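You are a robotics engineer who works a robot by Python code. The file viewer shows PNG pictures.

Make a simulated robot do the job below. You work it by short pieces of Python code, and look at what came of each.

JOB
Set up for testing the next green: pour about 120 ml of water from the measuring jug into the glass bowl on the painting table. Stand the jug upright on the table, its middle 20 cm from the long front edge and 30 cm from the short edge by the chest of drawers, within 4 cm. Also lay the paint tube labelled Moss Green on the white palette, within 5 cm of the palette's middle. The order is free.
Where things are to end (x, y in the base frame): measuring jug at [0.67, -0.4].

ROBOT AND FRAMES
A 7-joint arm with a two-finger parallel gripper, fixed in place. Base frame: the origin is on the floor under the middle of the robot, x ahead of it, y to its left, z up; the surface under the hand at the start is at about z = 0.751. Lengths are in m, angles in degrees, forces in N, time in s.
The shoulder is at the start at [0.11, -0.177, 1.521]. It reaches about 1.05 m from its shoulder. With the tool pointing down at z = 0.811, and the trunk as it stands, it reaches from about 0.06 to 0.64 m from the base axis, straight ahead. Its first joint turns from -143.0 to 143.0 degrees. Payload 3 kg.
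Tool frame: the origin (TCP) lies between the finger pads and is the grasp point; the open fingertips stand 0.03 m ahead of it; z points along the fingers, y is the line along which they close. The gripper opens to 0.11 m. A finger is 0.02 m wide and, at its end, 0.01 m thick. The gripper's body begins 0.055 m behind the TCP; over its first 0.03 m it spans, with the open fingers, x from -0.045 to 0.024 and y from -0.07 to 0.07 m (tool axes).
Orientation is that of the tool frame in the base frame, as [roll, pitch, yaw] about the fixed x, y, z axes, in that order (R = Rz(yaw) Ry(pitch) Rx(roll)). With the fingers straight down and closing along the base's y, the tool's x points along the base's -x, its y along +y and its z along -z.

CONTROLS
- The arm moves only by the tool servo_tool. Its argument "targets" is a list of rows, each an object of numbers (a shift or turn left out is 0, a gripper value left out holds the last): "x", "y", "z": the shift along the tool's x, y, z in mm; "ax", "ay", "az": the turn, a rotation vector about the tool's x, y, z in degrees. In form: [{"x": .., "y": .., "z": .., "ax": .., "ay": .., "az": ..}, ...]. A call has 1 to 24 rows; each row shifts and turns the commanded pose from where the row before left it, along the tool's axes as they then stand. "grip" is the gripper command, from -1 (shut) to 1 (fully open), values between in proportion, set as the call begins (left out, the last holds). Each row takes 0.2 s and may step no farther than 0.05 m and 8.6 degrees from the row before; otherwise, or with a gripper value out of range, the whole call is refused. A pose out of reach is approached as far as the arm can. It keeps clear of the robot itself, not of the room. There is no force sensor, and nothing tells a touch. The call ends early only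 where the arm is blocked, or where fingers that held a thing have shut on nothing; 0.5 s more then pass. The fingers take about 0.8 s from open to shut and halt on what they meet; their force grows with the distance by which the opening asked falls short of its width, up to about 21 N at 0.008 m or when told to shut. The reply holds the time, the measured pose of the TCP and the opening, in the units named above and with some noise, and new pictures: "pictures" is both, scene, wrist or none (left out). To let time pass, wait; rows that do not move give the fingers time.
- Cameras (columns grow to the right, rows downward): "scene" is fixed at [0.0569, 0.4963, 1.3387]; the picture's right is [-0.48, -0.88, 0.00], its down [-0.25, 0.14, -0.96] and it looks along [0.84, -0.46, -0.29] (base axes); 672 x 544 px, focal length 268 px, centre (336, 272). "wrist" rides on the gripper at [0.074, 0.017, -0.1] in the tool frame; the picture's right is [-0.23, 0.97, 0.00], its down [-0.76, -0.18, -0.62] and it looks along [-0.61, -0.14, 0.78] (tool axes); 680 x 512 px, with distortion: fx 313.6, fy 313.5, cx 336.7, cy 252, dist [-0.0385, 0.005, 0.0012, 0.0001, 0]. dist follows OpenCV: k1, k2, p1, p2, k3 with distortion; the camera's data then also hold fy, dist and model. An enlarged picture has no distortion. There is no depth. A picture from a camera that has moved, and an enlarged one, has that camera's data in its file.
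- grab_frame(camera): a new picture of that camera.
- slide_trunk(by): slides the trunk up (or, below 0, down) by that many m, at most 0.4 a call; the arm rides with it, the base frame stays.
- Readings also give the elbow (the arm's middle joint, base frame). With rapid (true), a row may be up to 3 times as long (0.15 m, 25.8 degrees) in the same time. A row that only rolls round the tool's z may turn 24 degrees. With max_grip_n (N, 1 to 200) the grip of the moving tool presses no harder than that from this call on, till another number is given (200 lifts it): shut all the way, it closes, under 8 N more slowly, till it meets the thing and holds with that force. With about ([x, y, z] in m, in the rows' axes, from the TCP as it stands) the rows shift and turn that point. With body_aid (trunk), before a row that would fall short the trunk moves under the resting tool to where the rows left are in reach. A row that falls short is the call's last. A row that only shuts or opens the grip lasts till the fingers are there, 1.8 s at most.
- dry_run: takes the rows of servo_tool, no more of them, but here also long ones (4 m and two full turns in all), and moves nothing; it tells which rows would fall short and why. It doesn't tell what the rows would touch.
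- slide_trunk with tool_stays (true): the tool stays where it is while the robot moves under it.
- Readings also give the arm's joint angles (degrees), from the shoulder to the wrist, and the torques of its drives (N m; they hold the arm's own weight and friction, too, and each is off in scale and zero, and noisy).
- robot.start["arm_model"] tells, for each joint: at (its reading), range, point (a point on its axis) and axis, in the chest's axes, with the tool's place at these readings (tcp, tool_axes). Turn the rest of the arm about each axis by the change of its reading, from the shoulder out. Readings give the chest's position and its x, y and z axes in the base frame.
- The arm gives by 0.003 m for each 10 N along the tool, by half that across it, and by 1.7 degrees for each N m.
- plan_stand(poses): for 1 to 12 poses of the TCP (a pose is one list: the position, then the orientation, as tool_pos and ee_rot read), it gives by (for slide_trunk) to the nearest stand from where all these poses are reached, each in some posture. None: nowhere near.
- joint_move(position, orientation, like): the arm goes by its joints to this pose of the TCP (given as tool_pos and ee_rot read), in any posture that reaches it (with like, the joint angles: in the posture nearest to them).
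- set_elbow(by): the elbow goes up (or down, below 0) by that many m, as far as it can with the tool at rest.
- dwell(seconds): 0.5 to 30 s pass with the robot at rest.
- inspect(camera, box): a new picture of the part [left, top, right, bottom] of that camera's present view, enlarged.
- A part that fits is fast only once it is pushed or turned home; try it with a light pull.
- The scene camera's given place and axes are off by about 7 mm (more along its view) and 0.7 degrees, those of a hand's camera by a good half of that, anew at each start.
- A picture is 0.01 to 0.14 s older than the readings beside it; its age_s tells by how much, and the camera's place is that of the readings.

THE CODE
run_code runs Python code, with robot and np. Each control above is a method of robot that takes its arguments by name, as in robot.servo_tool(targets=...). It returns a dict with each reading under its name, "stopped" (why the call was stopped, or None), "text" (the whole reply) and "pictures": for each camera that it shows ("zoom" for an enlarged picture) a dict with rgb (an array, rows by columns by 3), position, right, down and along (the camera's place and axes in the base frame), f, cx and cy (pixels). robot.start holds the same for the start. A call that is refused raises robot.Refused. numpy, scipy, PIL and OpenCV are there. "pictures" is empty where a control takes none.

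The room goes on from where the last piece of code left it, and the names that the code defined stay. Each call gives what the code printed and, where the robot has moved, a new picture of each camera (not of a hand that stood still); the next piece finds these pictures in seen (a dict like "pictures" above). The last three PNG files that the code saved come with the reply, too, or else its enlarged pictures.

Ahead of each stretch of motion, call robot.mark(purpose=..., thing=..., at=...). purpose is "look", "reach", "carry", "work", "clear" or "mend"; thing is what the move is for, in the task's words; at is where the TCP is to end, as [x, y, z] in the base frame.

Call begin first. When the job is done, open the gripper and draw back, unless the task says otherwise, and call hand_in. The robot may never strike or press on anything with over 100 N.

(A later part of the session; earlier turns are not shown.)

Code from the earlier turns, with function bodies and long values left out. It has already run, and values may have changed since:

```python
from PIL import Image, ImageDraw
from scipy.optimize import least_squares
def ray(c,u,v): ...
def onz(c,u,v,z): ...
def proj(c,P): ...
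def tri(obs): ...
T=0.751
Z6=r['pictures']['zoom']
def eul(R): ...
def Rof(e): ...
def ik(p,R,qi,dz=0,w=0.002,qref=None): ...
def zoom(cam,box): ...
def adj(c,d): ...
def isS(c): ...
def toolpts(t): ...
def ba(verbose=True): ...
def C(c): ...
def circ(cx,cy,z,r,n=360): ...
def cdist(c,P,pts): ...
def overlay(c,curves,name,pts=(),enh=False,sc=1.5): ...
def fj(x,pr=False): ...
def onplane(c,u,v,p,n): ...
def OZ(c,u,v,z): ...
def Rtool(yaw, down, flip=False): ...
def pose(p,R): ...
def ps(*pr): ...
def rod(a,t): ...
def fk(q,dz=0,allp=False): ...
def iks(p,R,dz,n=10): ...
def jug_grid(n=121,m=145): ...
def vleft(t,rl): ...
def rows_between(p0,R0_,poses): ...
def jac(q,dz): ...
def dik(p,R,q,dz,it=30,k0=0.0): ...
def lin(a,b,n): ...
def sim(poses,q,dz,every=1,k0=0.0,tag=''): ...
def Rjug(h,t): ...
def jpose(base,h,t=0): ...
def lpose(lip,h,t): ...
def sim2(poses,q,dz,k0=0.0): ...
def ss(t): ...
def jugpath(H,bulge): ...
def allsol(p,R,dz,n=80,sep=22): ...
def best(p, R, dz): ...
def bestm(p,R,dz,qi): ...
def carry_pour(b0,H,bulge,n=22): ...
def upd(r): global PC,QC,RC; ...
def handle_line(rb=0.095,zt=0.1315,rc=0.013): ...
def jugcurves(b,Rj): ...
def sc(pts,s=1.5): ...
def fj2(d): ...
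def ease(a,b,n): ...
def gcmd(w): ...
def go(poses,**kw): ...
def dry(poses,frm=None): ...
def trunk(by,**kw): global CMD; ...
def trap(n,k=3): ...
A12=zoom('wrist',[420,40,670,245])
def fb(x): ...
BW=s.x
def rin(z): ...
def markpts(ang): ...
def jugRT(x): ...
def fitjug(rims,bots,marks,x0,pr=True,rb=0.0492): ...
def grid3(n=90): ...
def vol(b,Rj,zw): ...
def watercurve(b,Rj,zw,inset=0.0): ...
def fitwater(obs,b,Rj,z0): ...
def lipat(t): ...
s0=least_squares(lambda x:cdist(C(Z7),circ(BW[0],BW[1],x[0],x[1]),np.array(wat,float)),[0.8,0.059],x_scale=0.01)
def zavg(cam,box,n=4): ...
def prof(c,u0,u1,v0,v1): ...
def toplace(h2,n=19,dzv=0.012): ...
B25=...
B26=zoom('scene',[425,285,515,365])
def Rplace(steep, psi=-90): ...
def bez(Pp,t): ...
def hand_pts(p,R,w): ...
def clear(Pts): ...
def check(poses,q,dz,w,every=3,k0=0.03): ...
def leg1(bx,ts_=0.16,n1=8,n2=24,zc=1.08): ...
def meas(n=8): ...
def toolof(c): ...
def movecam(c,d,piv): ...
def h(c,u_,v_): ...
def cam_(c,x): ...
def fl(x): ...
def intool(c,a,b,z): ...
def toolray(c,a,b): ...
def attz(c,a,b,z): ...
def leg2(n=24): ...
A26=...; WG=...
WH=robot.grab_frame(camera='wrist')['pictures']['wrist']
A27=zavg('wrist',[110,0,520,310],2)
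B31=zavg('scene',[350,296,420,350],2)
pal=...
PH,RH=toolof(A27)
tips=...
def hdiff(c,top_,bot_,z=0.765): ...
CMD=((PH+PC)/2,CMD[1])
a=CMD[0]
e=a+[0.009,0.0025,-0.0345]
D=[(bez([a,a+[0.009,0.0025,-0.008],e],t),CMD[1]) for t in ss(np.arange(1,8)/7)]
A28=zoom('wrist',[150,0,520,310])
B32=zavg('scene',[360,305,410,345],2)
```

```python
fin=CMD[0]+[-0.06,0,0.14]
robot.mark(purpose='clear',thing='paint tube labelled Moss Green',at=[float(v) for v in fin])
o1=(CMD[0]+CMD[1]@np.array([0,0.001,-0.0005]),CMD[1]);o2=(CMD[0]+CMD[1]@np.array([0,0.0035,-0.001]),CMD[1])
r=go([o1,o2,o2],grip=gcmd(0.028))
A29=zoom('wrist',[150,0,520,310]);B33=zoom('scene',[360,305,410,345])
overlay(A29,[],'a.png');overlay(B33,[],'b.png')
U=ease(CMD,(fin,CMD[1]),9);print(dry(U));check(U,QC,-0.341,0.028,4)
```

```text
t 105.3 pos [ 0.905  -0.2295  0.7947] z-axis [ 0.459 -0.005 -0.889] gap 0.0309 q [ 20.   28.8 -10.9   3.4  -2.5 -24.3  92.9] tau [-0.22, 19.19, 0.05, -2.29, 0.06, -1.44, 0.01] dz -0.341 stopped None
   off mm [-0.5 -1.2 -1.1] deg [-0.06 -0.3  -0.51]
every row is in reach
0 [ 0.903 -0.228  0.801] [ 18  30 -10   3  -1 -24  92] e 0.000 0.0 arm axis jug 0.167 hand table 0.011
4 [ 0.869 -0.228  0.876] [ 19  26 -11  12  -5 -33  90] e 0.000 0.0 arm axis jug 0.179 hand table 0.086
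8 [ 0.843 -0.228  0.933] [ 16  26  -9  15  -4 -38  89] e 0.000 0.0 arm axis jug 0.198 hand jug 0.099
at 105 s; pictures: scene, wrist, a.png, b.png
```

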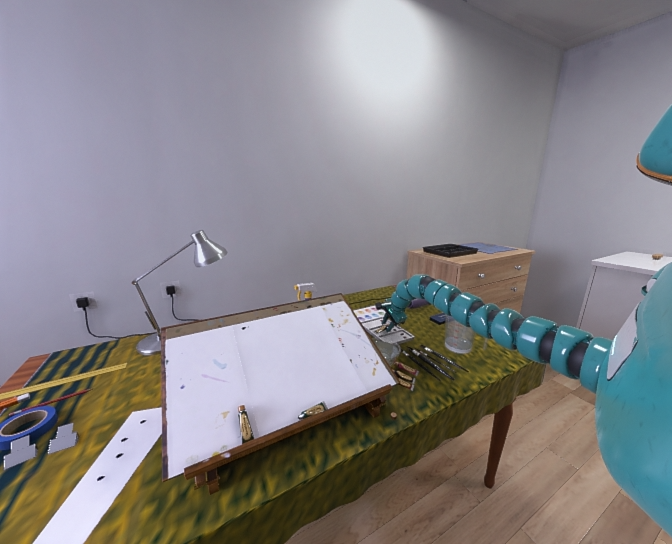

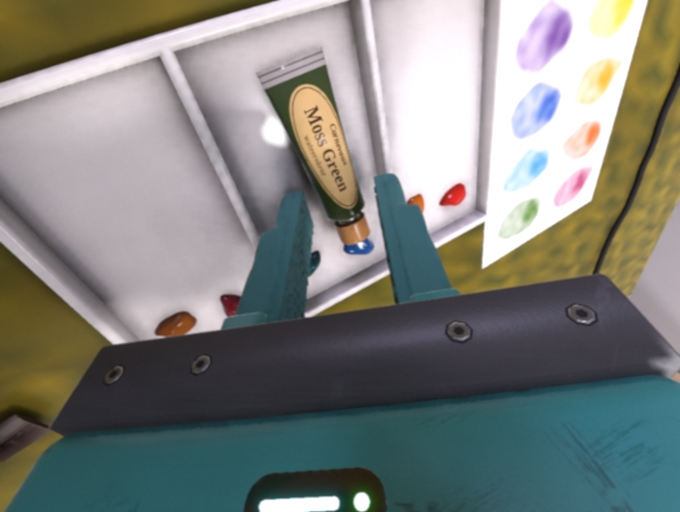

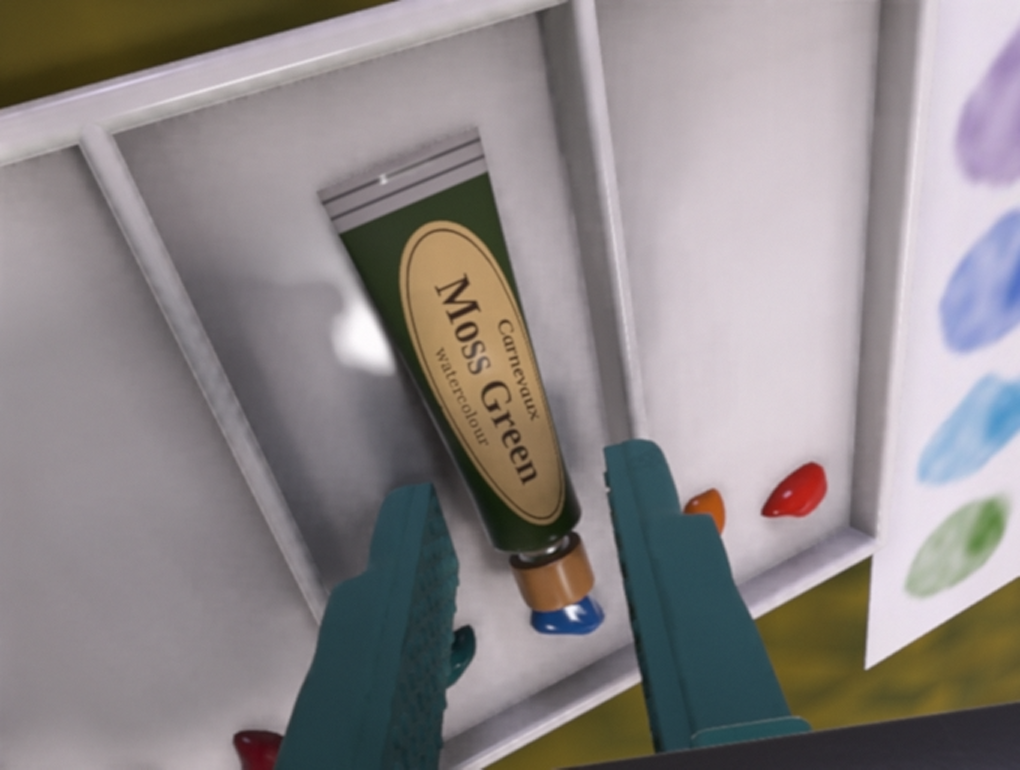

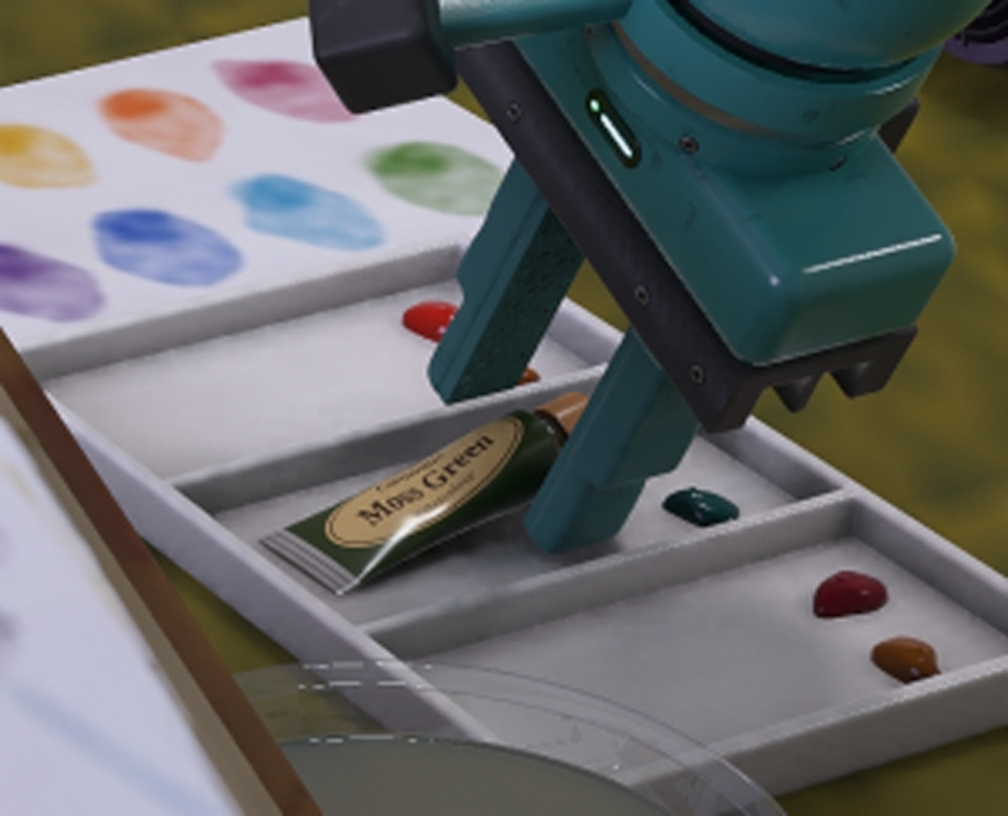

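```python
a=CMD[0];mid=a+[-0.018,0,0.055]
r=go([(a+(mid-a)*t,CMD[1]) for t in (0.1,0.32,0.64,1)])
r=go([(mid+(fin-mid)*t,CMD[1]) for t in (0.24,0.5,0.74,0.91,1)],grip=1,max_grip_n=200)
F1=zavg('scene',[345,295,505,400],2);F2=zoom('scene',[140,280,420,510]);F3=zoom('wrist',[100,0,520,320])
overlay(F1,jugcurves(np.array([0.67,-0.4,T]),Rjug(18,0))[1:2],'a.png');overlay(F3,[],'b.png')
Image.fromarray(np.hstack([np.array(Z6['rgb']),np.array(F2['rgb'])]).astype(np.uint8)).save('c.png')
```

```text
t 107.1 pos [ 0.886  -0.2298  0.8493] z-axis [ 0.457 -0.007 -0.889] gap 0.0282 q [ 22.1  27.1 -12.8   9.   -5.3 -30.3  92.4] tau [-0.9, 24.44, -0.14, 3.42, 0.09, 0.24, 0.05] dz -0.341 stopped None
   off mm [-1.5 -1.5 -1.5] deg [-0.26 -0.2  -0.41]
t 108.7 pos [ 0.8426 -0.2278  0.932 ] z-axis [ 0.454 -0.005 -0.891] gap 0.1099 q [ 33.2  27.3 -21.4  12.6  -9.9 -35.8  94. ] tau [-1.13, 22.89, -0.26, 3.49, 0.11, 0.37, -0.04] dz -0.341 stopped None
   off mm [-0.2  0.4 -1.3] deg [-0.15 -0.   -0.31]
at 109 s; pictures: scene, wrist, a.png, b.png, c.png
```

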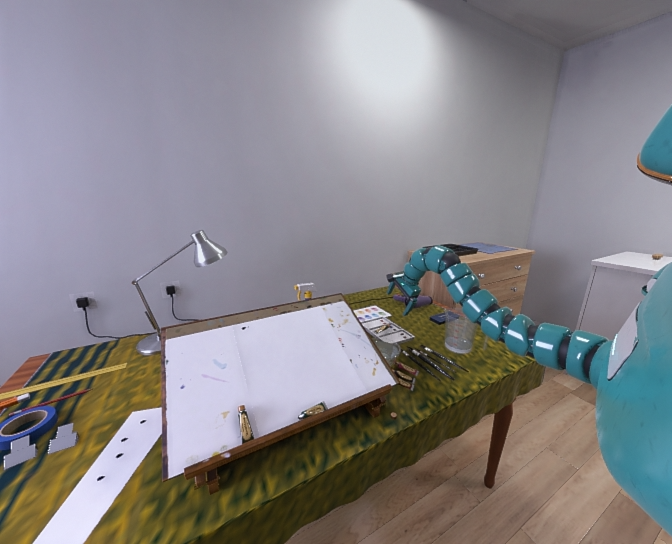

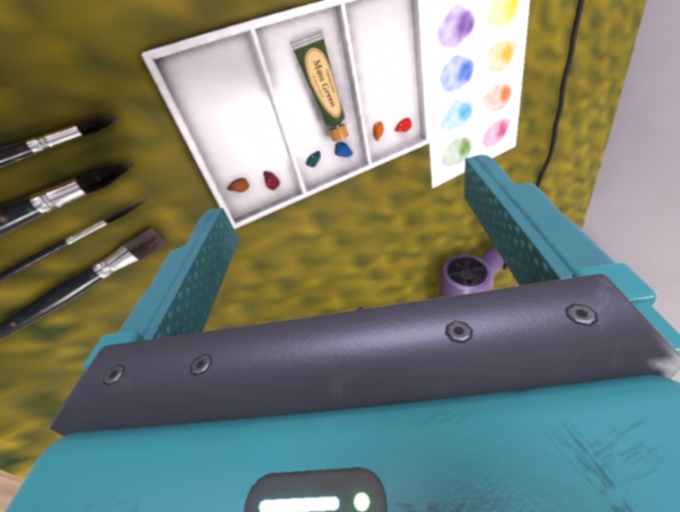

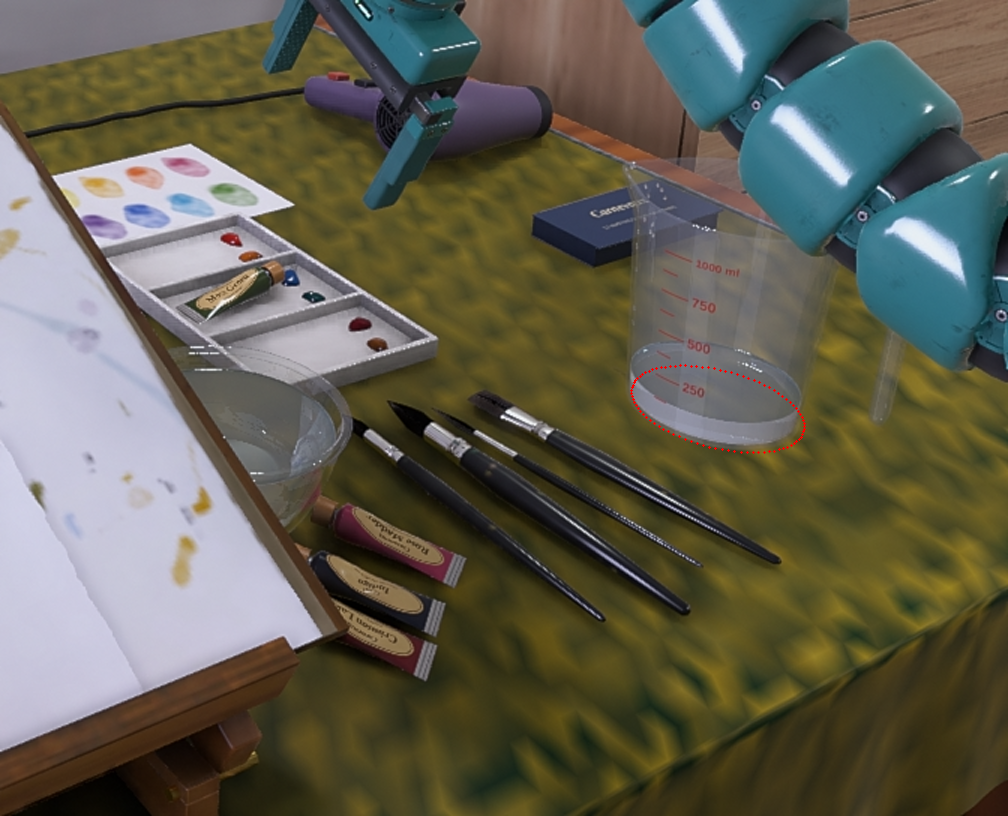

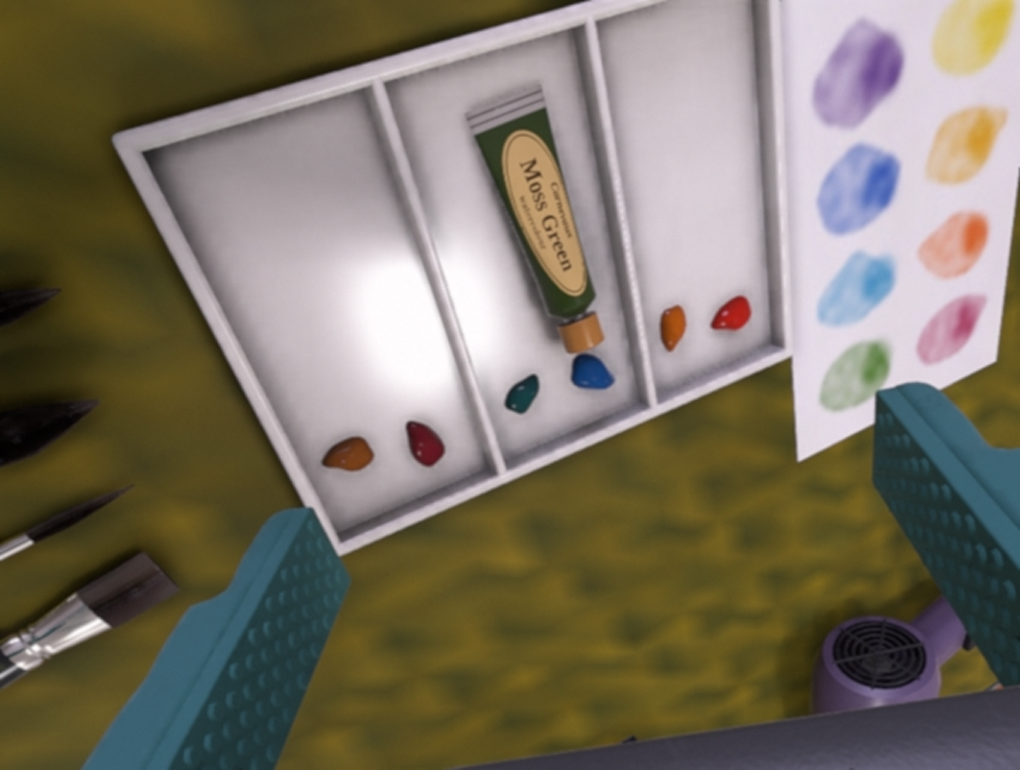

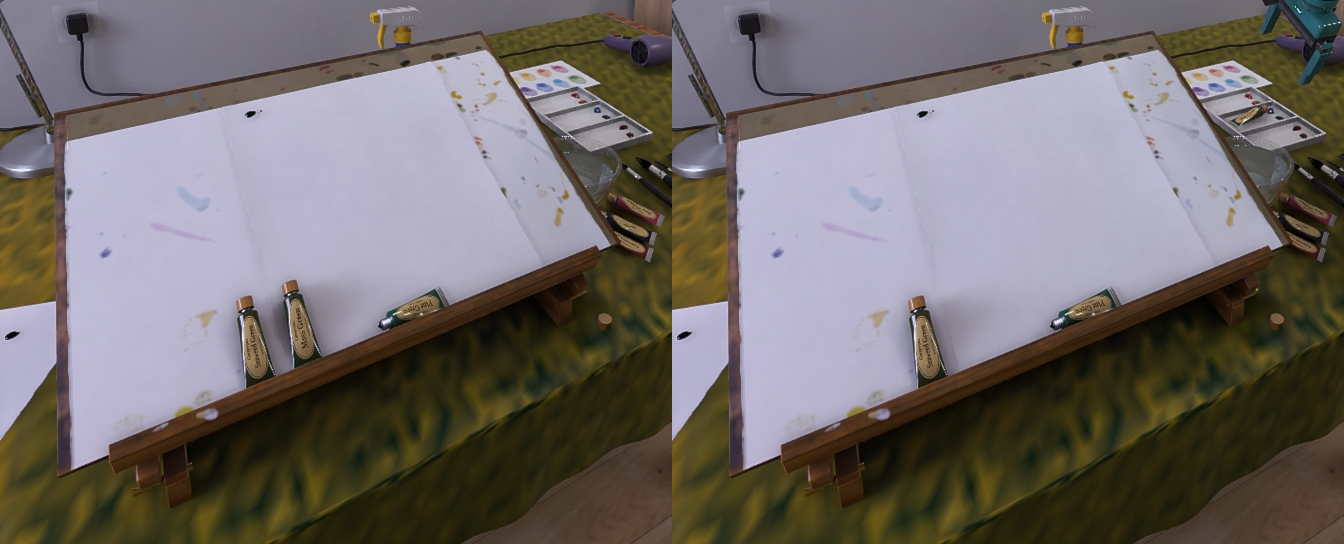

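```python
pm=(OZ(F3,112/1.5,135/1.5,0.764)+OZ(F3,792/1.5,355/1.5,0.764))/2;tm=(OZ(F3,504/1.5,98/1.5,0.756)+OZ(F3,585/1.5,345/1.5,0.766))/2
print('palette',pm,'tube',tm,'off',np.linalg.norm((pm-tm)[:2]))
s=least_squares(lambda x:cdist(C(B26),circ(x[0],x[1],0.752,0.0492),np.array(sc([(250,620),(290,668),(350,695),(420,705),(480,699),(515,678)]))),[0.67,-0.4],x_scale=0.01);print('jug',s.x)
s2=least_squares(lambda x:cdist(C(B26),circ(s.x[0],s.x[1],x[0],0.0483),np.array(sc([(251,575),(275,541),(330,530),(400,535),(470,560),(520,600),(520,638),(470,659),(400,660),(330,642),(275,612)]))),[0.77],x_scale=0.01);print('left in jug',vol(np.array([0,0,0.7515]),np.eye(3),s2.x[0]))
w4=sc([(225,252),(330,246),(420,254),(520,285),(600,330),(657,392),(677,445),(580,560),(500,584),(455,587)])
s=least_squares(lambda x:cdist(C(B25),circ(BW[0],BW[1],x[0],x[1]),np.array(w4)),[0.805,0.059],x_scale=0.01)
print('bowl gain',np.pi*((s.x[1]+s0.x[1])/2)**2*(s.x[0]-s0.x[0])*1e6)
print(clear(fk(QC,-0.341,True)[2][:-1]))
```

```text
palette [ 0.9138 -0.2217  0.764 ] tube [ 0.9218 -0.2105  0.761 ] off 0.013762832633169117
jug [ 0.6718 -0.3968]
left in jug 113.24875601057667
bowl gain 122.47166226965234
{'jug': np.float64(0.2037909434589736), 'handle': np.float64(0.22177926126992775), 'bowl': np.float64(0.2560741962220003), 'table': np.float64(0.23438665344551232), 'easel': np.float64(0.25722304761310183)}
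at 109 s; pictures: none, as the robot has not moved
```

Request:
hand_in()

```text
Handed in.
```

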